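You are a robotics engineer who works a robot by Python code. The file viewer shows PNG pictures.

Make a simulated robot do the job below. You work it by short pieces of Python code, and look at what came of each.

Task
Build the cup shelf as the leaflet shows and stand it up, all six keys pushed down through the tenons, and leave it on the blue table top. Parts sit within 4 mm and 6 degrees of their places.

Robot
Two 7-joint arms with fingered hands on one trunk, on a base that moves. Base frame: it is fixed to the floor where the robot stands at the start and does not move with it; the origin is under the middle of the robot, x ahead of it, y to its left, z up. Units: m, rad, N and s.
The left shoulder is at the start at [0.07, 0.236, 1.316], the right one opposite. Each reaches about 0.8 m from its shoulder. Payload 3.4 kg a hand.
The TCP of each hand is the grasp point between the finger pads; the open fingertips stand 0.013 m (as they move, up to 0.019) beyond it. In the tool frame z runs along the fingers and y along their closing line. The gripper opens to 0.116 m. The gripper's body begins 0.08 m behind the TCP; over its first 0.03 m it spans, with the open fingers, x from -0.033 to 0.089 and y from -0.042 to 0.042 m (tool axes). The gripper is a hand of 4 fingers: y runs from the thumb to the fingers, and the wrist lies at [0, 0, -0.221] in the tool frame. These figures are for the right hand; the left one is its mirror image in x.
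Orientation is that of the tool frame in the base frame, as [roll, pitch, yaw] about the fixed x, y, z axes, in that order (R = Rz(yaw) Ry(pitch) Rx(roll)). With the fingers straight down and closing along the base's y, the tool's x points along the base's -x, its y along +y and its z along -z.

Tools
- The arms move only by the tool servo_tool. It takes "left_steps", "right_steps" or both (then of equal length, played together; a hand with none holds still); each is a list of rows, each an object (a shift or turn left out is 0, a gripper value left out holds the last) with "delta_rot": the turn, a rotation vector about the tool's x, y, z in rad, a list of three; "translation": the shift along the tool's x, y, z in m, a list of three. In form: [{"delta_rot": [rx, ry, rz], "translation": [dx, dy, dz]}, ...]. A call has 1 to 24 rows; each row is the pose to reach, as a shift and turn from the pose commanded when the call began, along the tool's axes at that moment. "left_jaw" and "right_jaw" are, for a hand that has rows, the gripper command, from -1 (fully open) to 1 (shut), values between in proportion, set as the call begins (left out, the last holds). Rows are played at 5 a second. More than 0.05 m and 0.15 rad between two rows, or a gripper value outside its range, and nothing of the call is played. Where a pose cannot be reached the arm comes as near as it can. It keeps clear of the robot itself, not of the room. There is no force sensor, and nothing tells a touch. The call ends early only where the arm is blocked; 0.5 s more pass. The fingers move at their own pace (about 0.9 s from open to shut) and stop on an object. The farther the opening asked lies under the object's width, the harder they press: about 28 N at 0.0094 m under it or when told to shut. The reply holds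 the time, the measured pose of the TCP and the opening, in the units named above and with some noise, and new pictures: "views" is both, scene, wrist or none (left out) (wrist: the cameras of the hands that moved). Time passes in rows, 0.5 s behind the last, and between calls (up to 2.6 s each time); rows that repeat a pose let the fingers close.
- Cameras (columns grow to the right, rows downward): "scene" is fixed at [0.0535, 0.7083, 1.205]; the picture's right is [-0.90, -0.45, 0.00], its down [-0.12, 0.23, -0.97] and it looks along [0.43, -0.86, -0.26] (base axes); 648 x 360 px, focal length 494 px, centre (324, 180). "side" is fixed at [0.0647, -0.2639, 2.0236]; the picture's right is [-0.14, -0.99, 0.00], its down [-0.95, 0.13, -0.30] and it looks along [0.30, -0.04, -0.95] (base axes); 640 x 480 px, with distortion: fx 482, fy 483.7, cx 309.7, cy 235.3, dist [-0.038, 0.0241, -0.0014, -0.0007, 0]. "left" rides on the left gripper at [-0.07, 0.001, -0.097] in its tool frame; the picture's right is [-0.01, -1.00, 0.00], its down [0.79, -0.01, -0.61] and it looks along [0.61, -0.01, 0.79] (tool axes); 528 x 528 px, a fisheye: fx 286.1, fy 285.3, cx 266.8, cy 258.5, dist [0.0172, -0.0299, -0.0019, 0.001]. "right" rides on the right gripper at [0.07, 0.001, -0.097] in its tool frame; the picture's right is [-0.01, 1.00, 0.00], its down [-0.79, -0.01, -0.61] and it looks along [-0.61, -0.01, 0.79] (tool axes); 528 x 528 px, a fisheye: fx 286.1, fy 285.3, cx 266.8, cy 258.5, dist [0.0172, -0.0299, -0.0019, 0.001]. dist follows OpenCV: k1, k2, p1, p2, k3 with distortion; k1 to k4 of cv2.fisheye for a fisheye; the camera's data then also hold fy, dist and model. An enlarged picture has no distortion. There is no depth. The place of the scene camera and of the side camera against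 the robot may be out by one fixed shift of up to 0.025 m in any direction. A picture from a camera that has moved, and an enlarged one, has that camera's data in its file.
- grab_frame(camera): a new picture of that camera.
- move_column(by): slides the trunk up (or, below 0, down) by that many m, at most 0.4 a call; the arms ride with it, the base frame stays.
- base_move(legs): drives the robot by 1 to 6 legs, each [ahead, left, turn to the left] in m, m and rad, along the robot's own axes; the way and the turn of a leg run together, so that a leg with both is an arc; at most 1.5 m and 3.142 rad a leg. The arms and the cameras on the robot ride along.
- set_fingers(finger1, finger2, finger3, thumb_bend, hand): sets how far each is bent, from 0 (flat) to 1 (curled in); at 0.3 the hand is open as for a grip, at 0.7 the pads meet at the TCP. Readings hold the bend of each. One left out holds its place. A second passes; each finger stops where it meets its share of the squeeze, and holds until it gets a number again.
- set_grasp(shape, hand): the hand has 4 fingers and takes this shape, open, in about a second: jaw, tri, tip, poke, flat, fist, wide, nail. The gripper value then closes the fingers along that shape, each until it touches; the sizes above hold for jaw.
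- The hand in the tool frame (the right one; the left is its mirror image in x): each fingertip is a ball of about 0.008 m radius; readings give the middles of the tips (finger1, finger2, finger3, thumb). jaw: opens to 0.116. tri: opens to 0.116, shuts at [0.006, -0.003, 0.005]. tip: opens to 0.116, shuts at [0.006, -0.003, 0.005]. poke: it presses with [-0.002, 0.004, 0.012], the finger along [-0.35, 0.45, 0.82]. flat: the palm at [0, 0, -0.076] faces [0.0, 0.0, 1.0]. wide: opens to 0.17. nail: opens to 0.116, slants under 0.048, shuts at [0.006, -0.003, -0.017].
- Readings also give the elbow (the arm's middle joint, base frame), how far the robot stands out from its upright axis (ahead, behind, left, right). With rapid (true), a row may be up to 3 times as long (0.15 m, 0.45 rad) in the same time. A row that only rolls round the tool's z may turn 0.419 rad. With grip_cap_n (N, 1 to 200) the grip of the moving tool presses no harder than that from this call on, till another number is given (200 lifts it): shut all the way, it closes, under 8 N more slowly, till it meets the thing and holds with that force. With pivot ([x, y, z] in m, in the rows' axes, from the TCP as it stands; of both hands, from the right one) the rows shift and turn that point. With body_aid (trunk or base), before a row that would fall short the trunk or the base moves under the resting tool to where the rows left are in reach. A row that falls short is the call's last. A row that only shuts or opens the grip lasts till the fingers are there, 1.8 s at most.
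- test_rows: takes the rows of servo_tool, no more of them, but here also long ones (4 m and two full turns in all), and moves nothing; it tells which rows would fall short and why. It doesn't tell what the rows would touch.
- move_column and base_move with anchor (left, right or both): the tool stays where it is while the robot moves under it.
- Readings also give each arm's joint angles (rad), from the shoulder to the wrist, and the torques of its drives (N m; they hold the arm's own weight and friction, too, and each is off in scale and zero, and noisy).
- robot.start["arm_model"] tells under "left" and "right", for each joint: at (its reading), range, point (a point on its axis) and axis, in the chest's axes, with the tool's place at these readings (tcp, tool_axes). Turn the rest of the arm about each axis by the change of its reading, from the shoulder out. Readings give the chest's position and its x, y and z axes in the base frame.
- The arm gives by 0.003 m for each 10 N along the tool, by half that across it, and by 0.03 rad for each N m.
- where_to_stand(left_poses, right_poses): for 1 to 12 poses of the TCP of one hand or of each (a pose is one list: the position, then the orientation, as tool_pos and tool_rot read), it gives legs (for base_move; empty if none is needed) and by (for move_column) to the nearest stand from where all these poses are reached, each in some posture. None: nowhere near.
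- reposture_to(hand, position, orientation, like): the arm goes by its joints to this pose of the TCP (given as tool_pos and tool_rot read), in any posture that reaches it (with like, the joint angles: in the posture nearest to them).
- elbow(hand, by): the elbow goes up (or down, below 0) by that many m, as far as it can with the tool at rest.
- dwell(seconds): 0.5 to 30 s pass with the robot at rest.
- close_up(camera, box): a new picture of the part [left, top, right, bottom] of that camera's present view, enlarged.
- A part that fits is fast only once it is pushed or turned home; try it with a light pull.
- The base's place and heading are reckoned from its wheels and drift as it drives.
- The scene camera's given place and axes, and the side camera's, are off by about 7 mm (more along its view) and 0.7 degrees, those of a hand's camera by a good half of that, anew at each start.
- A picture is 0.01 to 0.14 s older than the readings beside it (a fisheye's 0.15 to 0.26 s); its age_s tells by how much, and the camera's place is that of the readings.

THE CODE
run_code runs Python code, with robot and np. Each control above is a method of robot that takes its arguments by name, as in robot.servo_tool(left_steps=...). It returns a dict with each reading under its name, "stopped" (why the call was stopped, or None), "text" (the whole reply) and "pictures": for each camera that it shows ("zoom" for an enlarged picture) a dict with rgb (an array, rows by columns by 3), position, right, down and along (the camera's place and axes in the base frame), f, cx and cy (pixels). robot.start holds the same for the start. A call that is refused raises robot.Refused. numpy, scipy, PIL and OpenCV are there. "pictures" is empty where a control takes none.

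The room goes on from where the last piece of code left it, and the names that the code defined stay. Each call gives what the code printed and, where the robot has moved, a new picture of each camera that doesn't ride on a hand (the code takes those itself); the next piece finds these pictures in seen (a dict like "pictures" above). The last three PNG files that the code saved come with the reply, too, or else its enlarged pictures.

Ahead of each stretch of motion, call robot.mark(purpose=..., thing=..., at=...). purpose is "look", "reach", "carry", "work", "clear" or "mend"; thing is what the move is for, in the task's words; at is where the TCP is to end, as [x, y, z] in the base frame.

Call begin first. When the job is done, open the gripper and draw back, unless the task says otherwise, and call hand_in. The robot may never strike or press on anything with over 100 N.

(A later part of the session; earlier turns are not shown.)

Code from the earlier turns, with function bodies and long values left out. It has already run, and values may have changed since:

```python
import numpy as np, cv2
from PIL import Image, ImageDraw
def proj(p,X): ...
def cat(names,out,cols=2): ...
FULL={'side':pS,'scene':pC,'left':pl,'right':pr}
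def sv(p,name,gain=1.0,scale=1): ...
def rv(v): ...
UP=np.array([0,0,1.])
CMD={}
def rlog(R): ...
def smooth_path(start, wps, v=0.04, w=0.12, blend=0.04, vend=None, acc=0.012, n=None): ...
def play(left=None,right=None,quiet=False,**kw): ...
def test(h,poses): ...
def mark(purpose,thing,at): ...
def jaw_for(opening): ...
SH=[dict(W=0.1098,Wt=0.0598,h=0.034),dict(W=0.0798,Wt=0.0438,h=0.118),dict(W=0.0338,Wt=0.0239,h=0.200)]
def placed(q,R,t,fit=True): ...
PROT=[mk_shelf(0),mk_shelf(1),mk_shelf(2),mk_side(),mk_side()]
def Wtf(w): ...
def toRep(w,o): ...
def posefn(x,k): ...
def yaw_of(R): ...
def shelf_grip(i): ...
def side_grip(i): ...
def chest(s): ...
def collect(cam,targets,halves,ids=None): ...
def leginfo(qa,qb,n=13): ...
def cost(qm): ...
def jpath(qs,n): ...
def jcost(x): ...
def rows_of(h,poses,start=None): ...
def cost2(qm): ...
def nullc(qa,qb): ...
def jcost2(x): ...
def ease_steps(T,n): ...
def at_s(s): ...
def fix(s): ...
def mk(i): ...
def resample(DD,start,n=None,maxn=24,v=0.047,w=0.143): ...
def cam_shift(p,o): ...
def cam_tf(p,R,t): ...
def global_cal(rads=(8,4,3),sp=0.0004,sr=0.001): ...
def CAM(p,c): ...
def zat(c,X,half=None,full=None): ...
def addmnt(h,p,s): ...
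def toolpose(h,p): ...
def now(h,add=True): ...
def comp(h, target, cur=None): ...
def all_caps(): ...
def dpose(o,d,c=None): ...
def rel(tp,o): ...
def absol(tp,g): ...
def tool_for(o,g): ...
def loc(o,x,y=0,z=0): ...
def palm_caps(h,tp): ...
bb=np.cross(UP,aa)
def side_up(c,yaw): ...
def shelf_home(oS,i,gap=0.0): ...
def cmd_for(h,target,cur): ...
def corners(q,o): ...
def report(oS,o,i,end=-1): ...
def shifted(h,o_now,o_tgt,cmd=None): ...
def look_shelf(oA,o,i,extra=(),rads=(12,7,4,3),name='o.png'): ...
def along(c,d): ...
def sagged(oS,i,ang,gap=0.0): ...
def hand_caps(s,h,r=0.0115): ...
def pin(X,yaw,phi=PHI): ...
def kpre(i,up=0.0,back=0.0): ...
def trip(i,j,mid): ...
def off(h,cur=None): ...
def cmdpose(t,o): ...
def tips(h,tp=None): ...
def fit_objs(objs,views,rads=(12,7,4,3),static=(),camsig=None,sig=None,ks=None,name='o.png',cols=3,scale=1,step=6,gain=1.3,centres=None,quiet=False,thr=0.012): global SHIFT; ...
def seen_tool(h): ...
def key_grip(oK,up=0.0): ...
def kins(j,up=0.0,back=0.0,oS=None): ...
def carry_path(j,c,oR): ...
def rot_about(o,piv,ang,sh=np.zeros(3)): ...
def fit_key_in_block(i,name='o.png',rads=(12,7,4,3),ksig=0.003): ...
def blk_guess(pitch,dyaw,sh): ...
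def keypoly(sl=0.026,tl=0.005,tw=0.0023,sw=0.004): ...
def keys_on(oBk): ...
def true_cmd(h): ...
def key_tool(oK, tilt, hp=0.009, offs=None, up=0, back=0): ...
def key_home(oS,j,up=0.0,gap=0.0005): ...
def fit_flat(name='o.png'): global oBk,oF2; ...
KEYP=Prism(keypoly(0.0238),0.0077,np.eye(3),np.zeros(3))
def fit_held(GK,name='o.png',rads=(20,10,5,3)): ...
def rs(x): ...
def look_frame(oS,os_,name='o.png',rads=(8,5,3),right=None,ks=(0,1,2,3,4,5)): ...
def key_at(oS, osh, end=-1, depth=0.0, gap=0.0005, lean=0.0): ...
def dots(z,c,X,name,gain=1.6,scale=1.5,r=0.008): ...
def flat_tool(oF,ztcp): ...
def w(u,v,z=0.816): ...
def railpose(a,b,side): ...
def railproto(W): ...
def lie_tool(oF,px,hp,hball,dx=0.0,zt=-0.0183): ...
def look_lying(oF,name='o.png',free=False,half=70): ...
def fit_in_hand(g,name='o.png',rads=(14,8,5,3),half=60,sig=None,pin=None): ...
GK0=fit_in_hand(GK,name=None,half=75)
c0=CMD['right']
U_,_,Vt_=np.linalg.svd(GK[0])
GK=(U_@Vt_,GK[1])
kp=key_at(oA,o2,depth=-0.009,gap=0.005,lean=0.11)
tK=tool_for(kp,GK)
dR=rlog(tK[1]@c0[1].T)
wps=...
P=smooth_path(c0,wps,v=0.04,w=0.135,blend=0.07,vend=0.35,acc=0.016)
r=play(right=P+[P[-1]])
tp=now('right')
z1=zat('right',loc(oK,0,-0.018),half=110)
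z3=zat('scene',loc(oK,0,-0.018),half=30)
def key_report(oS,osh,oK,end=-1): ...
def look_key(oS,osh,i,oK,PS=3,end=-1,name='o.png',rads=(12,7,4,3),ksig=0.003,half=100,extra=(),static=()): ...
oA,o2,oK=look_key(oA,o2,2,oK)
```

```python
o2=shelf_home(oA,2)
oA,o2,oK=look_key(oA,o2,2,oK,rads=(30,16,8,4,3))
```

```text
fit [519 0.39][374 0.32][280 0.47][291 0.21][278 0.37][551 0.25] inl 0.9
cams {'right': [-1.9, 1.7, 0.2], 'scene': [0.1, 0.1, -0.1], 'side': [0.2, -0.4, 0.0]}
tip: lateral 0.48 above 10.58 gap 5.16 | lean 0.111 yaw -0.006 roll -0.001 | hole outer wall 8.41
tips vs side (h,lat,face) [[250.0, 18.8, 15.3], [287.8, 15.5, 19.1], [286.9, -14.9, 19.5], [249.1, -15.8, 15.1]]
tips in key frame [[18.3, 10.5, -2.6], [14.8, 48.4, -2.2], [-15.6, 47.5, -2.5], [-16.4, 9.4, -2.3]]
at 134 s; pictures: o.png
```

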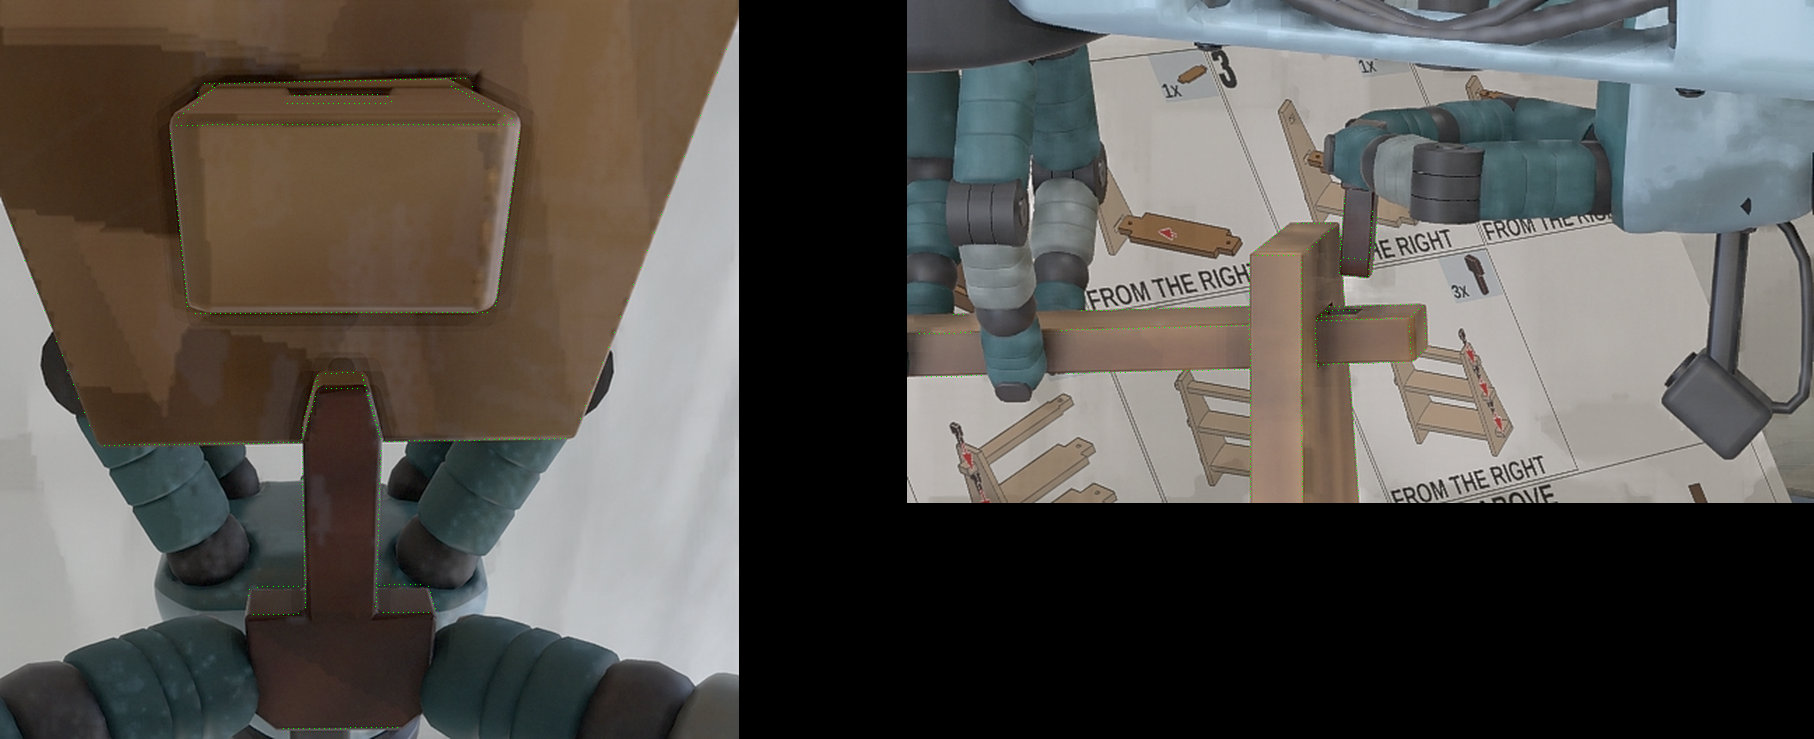

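```python
def zavg(c,X,half,n=4):
    zs=[zat(c,X,half) for _ in range(n)]; z=dict(zs[0]); z['rgb']=np.mean([q['rgb'].astype(float) for q in zs],0).round().astype(np.uint8); return z
def CAMS(z,c): return cam_tf(CAM(z,c),*SHIFT[c]) if c in SHIFT else CAM(z,c)
def rectify(p,O,ex,ey,xr,yr,k=25,gain=1.4,tick=1):
    xs=np.arange(xr[0],xr[1],1/k); ys=np.arange(yr[1],yr[0],-1/k); G=O+xs[None,:,None]*ex/1000+ys[:,None,None]*ey/1000
    uv=proj(p,G.reshape(-1,3)).reshape(len(ys),len(xs),2).astype(np.float32)
    a=cv2.remap(p['rgb'],uv[...,0],uv[...,1],cv2.INTER_CUBIC); im=Image.fromarray(np.clip(255*(a/255.)**(1/gain),0,255).astype(np.uint8)); d=ImageDraw.Draw(im)
    for x in range(int(np.ceil(xr[0])),int(xr[1])+1,tick):
        u=(x-xr[0])*k; d.line([u,0,u,14 if x%5==0 else 6],fill=(0,255,0)); d.line([u,im.height,u,im.height-(14 if x%5==0 else 6)],fill=(0,255,0))
        if x%5==0:
            d.text((u+2,14),str(x),fill=(255,255,0))
            for v in range(0,im.height,8): d.point([u,v],fill=(0,255,0))
    for y in range(int(np.ceil(yr[0])),int(yr[1])+1,tick):
        v=(yr[1]-y)*k; d.line([0,v,14 if y%5==0 else 6,v],fill=(0,255,0))
        if y%5==0: d.text((16,v-5),str(y),fill=(255,255,0))
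    return im
z=zavg('scene',loc(oA,0.208,0,0.015),54); p=CAMS(z,'scene'); n=oA[0][:,2]; up=oA[0][:,0]; lat=oA[0][:,1]; print(lat,bb)
top=loc(o2,-0.1339)+UP*0.00575; O=top-n*((top-oA[1])@n-0.0069)
a=rectify(p,O,n,lat*np.sign(lat@bb),(-4,30),(-14,14)); b=rectify(p,O+bb*0.0023,n,up,(-4,30),(-6,22))
c_=rectify(p,O+bb*0.012,n,up,(-4,30),(-14,6))
im=Image.new('RGB',(a.width*2,a.height+c_.height)); im.paste(a,(0,0)); im.paste(b,(a.width,0)); im.paste(c_,(0,a.height)); im.save('a.png')
```

```text
[-0.2663  0.9639 -0.0021] [-0.2667  0.9638  0.    ]
at 134 s; pictures: a.png
```

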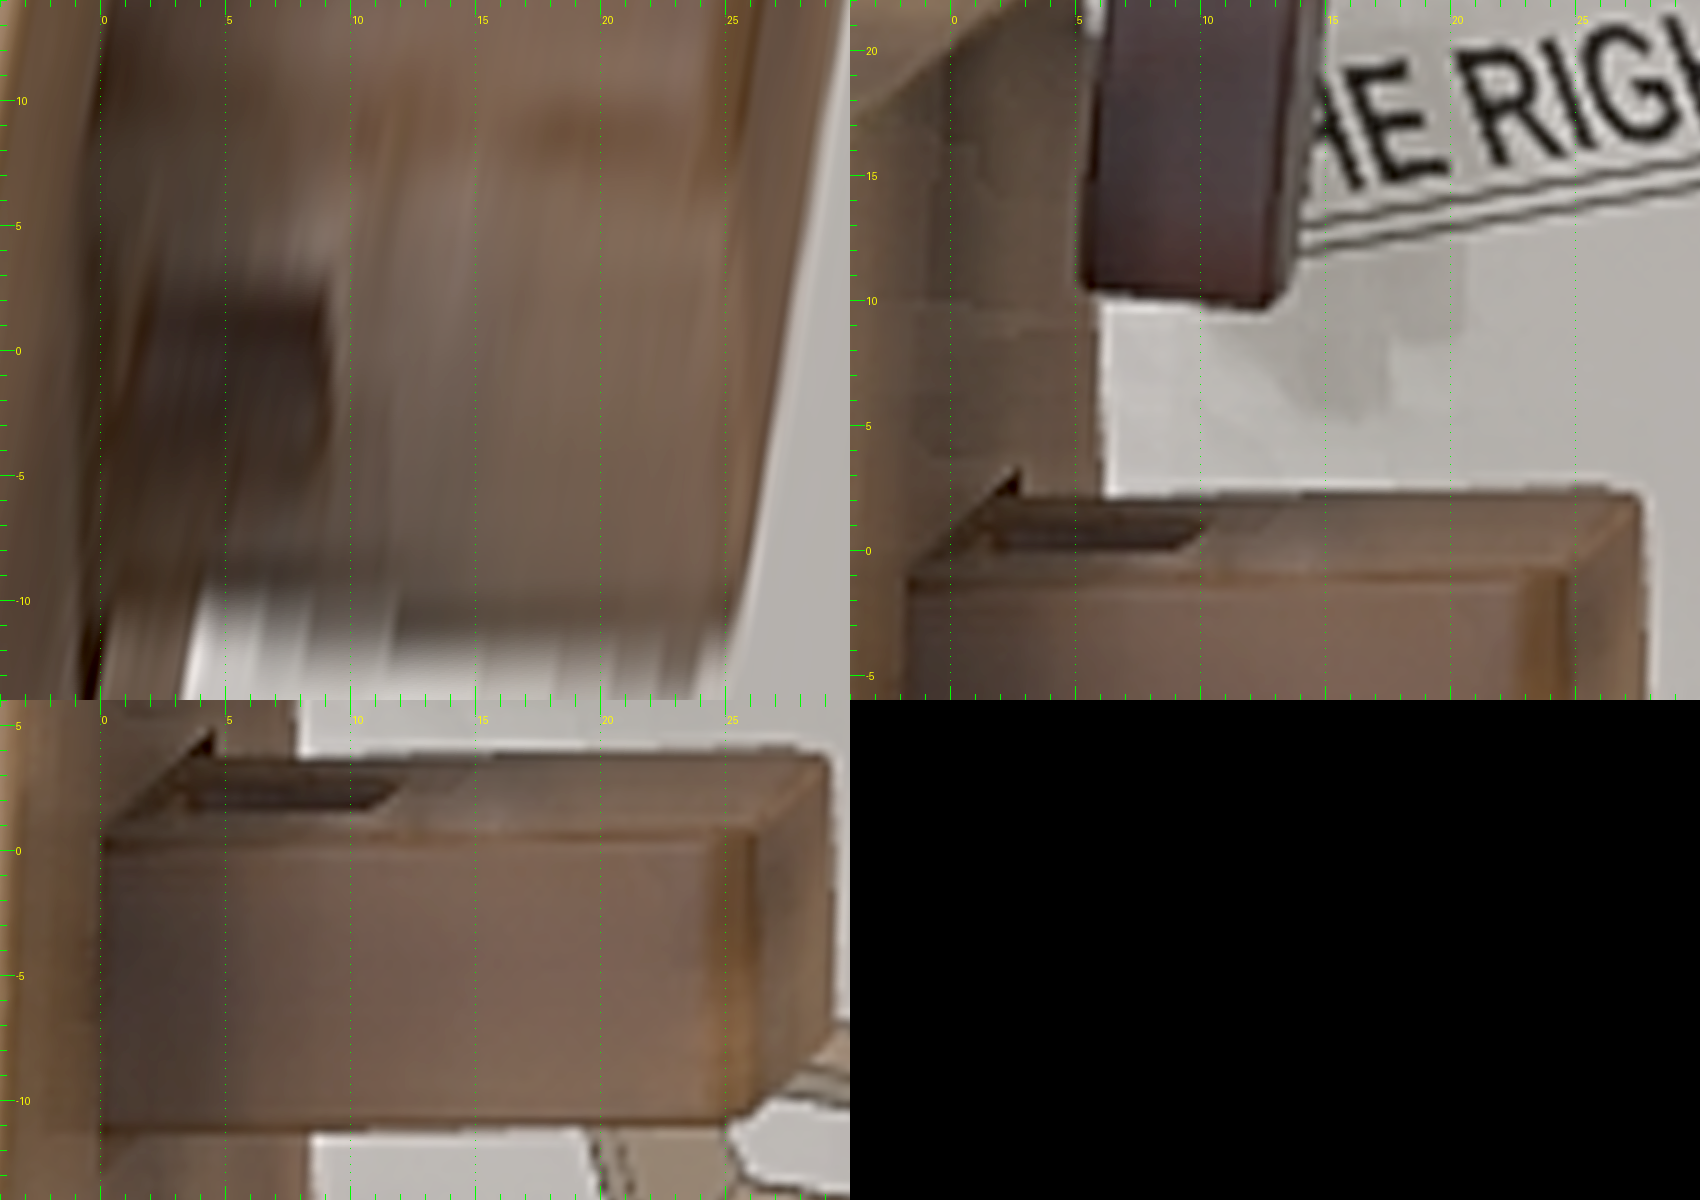

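```python
c=CMD['right']; c8=(c[0]-n*0.0044-up*0.008-oK[0][:,0]*0.0004,c[1]); mark('work','key for the top tenon of the first side',c8[0])
r=play(right=[(c[0]-n*0.002-up*0.002,c[1]),(c[0]-n*0.0038-up*0.0055,c[1]),c8,c8])
oK=(oK[0],oK[1]+c8[0]-c[0])
oA,o2,oK=look_key(oA,o2,2,oK,rads=(12,7,4,3),name=None)
def rect_key(oS,osh,end=-1,name='a.png',side=1):
    n=oS[0][:,2]; up=oS[0][:,0]; nz=osh[0][:,2]*np.sign(osh[0][2,2]); top=loc(osh,end*0.1339)+nz*0.00575; O=top-n*((top-oS[1])@n-0.0069)
    z=zavg('scene',O+n*0.012+up*0.005,54); p=CAMS(z,'scene'); lat=oS[0][:,1]*np.sign(oS[0][:,1]@(p['position']-O))
    rectify(p,O+lat*0.004,n,up,(-8,28),(-16,24),k=20).save('t1.png')
    z=zat('right',O+n*0.005+up*0.004,half=70); sv(z,'t2.png',1.6,1.5); cat(['t1.png','t2.png'],name,2)
rect_key(oA,o2)
```

```text
t=135.3 right p=[ 0.5323 -0.2512  1.0615] open=0.0175 err_mm=[-0.5 -0.2  1.1] err_mrad=[-1. -1. -0.] q= [ 1.71  0.16 -1.97  1.95 -0.31 -1.08  0.5 ]
fit [459 0.65][380 0.30][274 0.51][288 0.28][279 0.40][546 0.26] inl 0.9
cams {'right': [-0.1, 1.4, 0.3], 'scene': [-0.1, 0.0, -0.1], 'side': [0.1, -0.3, 0.0]}
tip: lateral -0.02 above 2.49 gap 1.79 | lean 0.098 yaw 0.000 roll -0.002 | hole outer wall 8.95
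tips vs side (h,lat,face) [[242.3, 18.5, 11.2], [280.1, 15.1, 15.0], [279.2, -15.3, 15.4], [241.4, -16.2, 10.9]]
tips in key frame [[18.2, 10.6, -2.2], [14.8, 48.6, -2.3], [-15.6, 47.6, -2.7], [-16.5, 9.6, -2.0]]
at 135 s; pictures: scene, side, t1.png, t2.png, a.png
```

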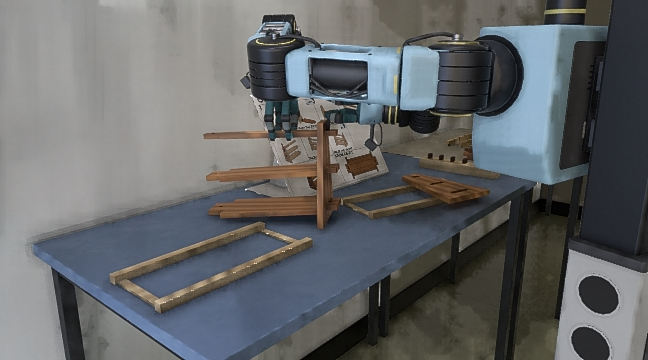

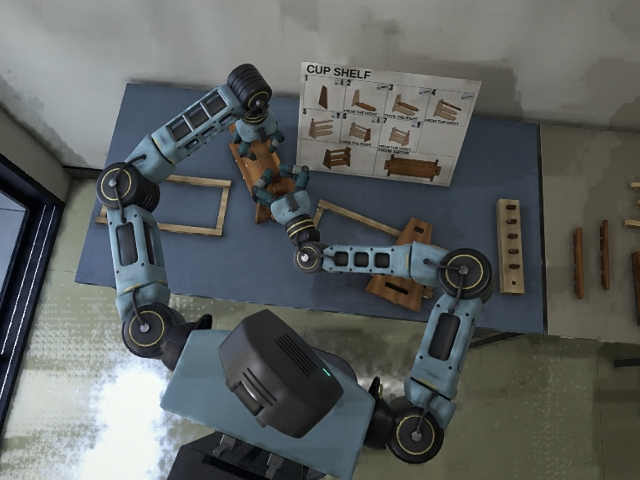

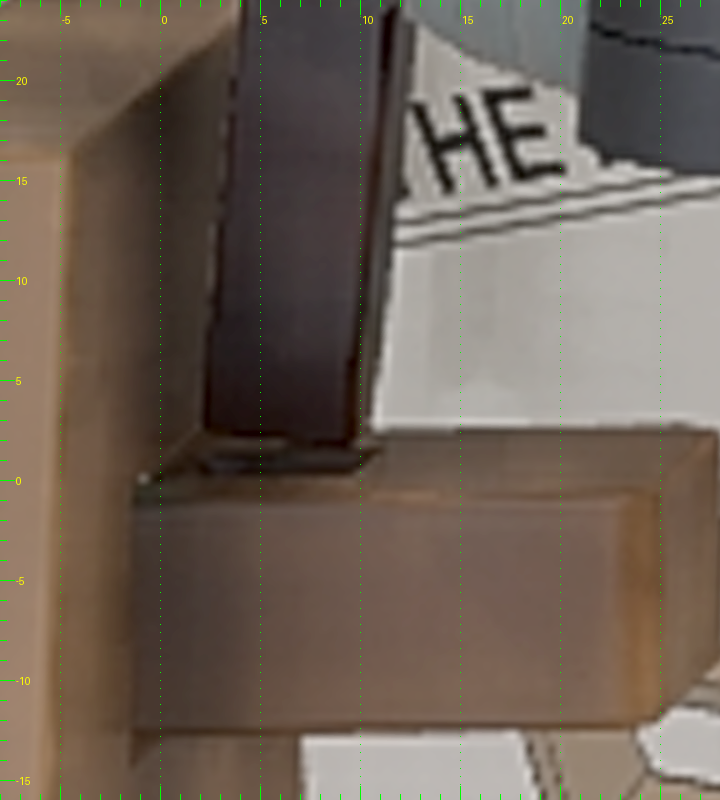

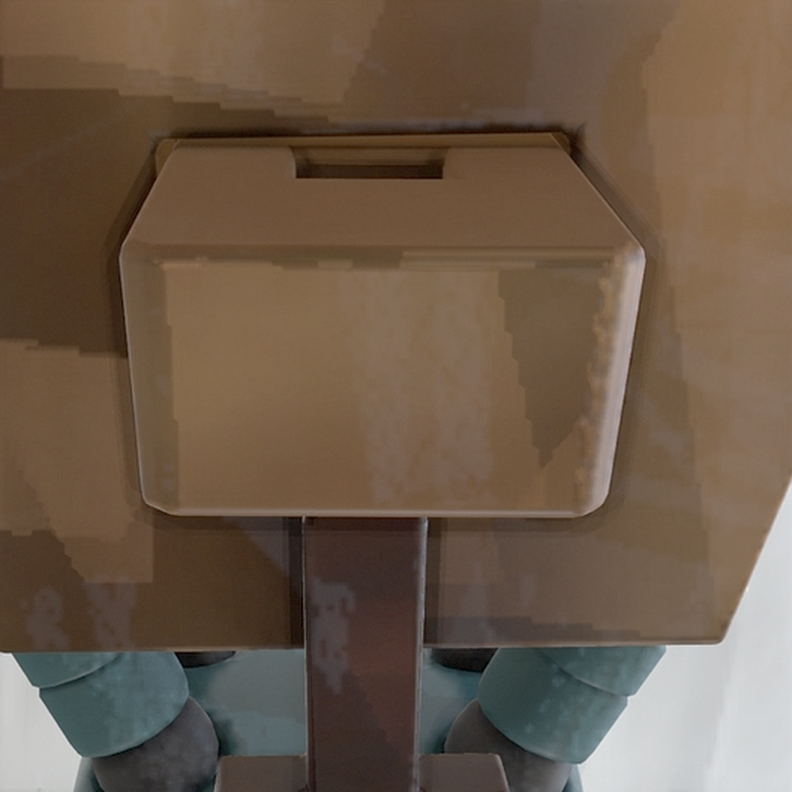

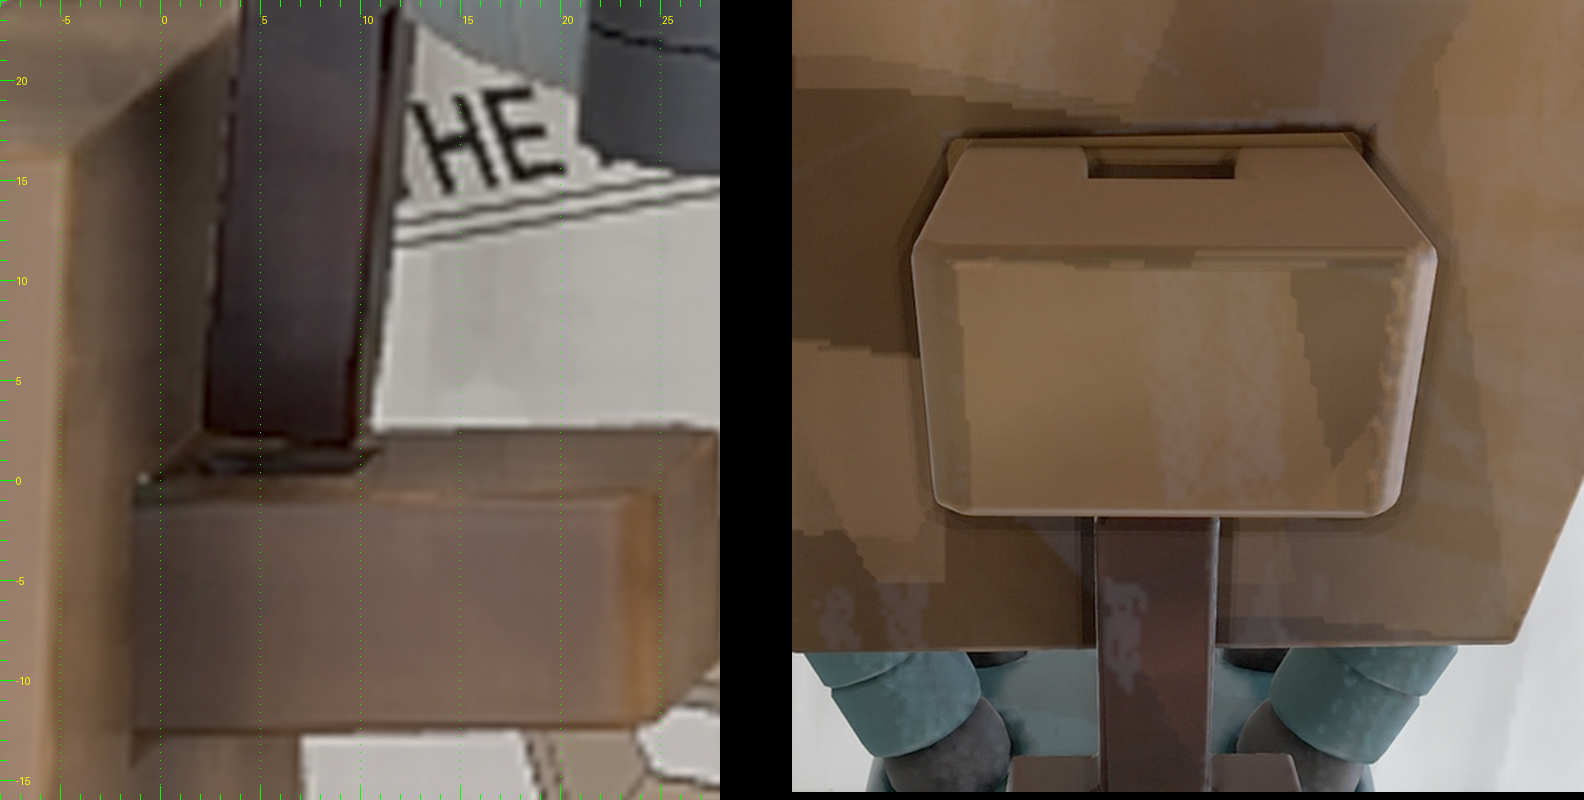

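```python
c=CMD['right']; c9=(c[0]-n*0.0014-up*0.0100,c[1]); mark('work','key for the top tenon of the first side',c9[0])
r=play(right=[(c[0]-n*0.0014-up*0.0003,c[1]),(c[0]-n*0.0015-up*0.002,c[1]),(c[0]-n*0.0015-up*0.0055,c[1]),(c[0]-n*0.0014-up*0.0085,c[1]),c9,c9]); print(r['right_fingertips'])
oK=(oK[0],oK[1]+c9[0]-c[0])
oA,o2,oK=look_key(oA,o2,2,oK,rads=(12,7,4,3),name=None); rect_key(oA,o2)
```

```text
t=136.7 right p=[ 0.5342 -0.2507  1.051 ] open=0.0175 err_mm=[0.4 0.1 0.7] err_mrad=[-1. -1. -0.] q= [ 1.7   0.15 -1.99  1.94 -0.33 -1.08  0.52]
[[0.0186, 0.0178, -0.0178], [-0.0194, 0.0148, -0.0182], [-0.0188, -0.0156, -0.0184], [0.0192, -0.0169, -0.0174]]
fit [336 0.59][346 0.23][241 0.62][291 0.26][279 0.36][514 0.25] inl 0.91
cams {'right': [-0.3, 0.4, -0.4], 'scene': [0.0, 0.0, 0.0], 'side': [0.0, -0.1, 0.0]}
tip: lateral 0.33 above -6.84 gap 0.45 | lean 0.107 yaw 0.037 roll -0.023 | hole outer wall 9.35
tips vs side (h,lat,face) [[232.5, 18.9, 9.7], [270.3, 15.6, 13.6], [269.4, -14.8, 13.9], [231.6, -15.8, 9.4]]
tips in key frame [[17.9, 10.7, -1.1], [13.8, 48.6, -1.1], [-16.5, 47.1, -2.6], [-16.8, 9.1, -2.2]]
at 137 s; pictures: scene, side, t1.png, t2.png, a.png
```

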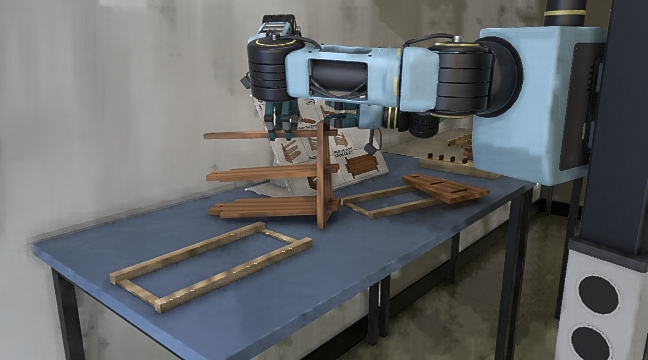

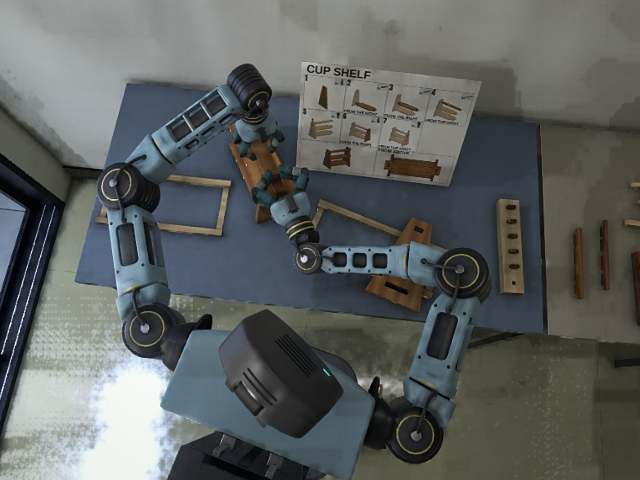

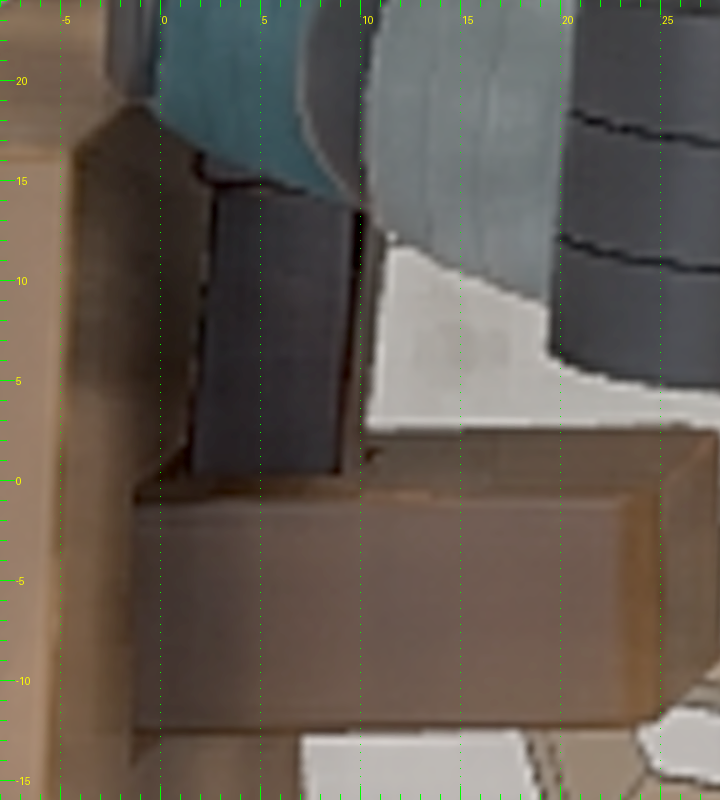

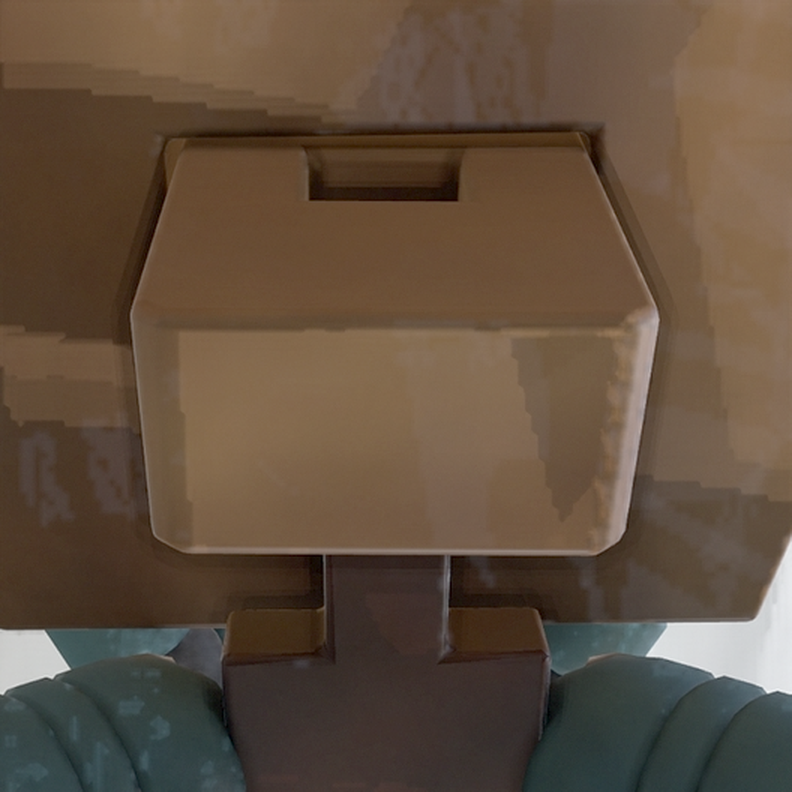

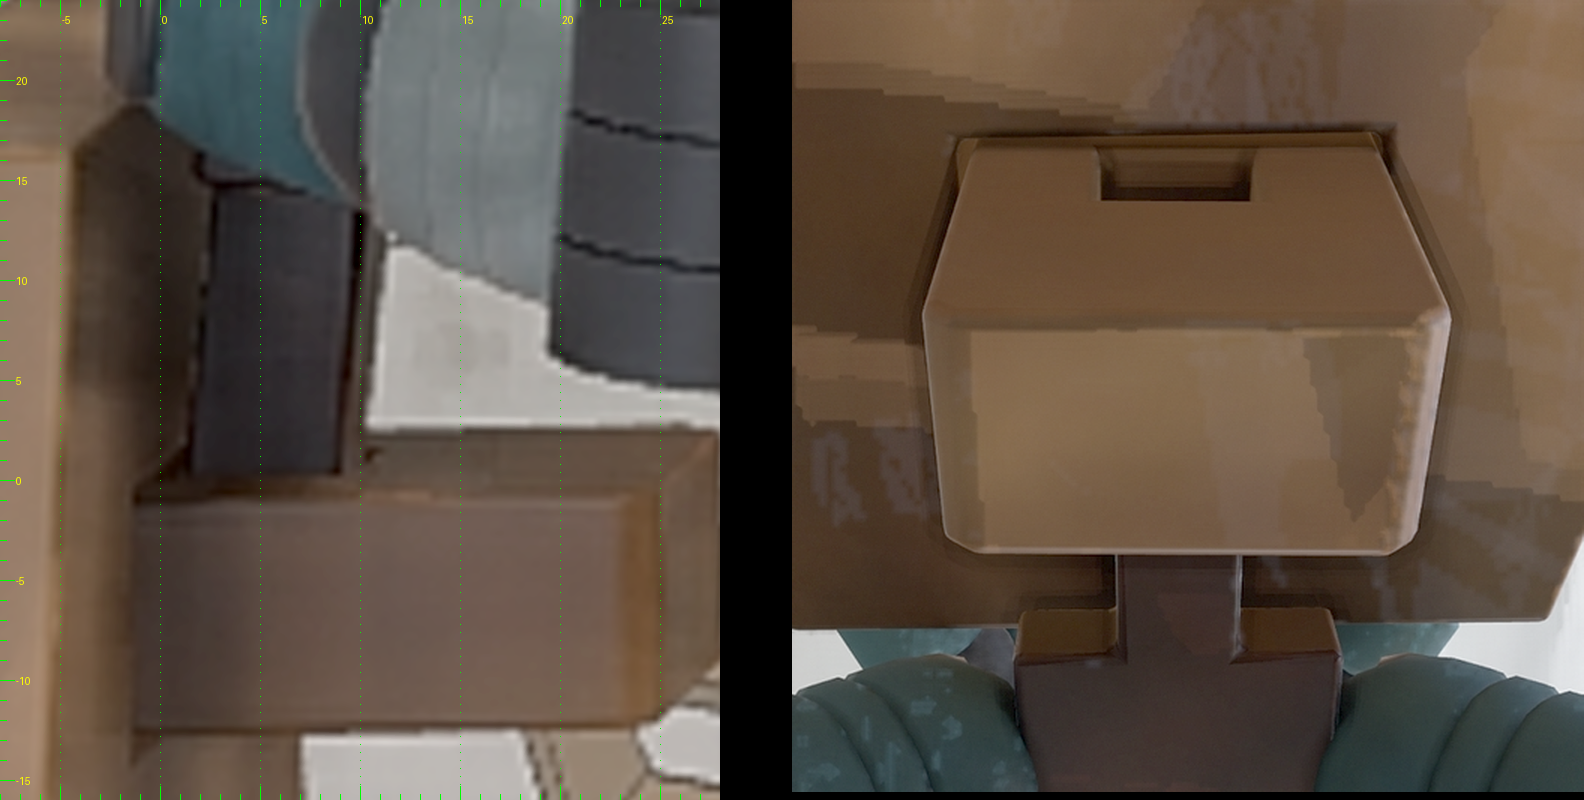

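```python
c=CMD['right']; c10=(c[0]+n*0.001+up*0.002,c[1]); mark('work','key for the top tenon of the first side',c10[0])
r=play(right=[c,c,c10],right_jaw=jaw_for(0.030)); print(r['right_fingertips'])
now('right'); rect_key(oA,o2)
```

```text
t=138.3 right p=[ 0.5326 -0.2504  1.0535] open=0.0301 err_mm=[-0.3  0.6  1.1] err_mrad=[-0. -1.  2.] q= [ 1.71  0.15 -1.99  1.94 -0.32 -1.08  0.52]
[[0.0196, 0.0231, -0.0179], [-0.0194, 0.0231, -0.0169], [-0.0194, -0.0229, -0.0162], [0.0192, -0.0232, -0.0169]]
at 138 s; pictures: scene, side, t1.png, t2.png, a.png
```

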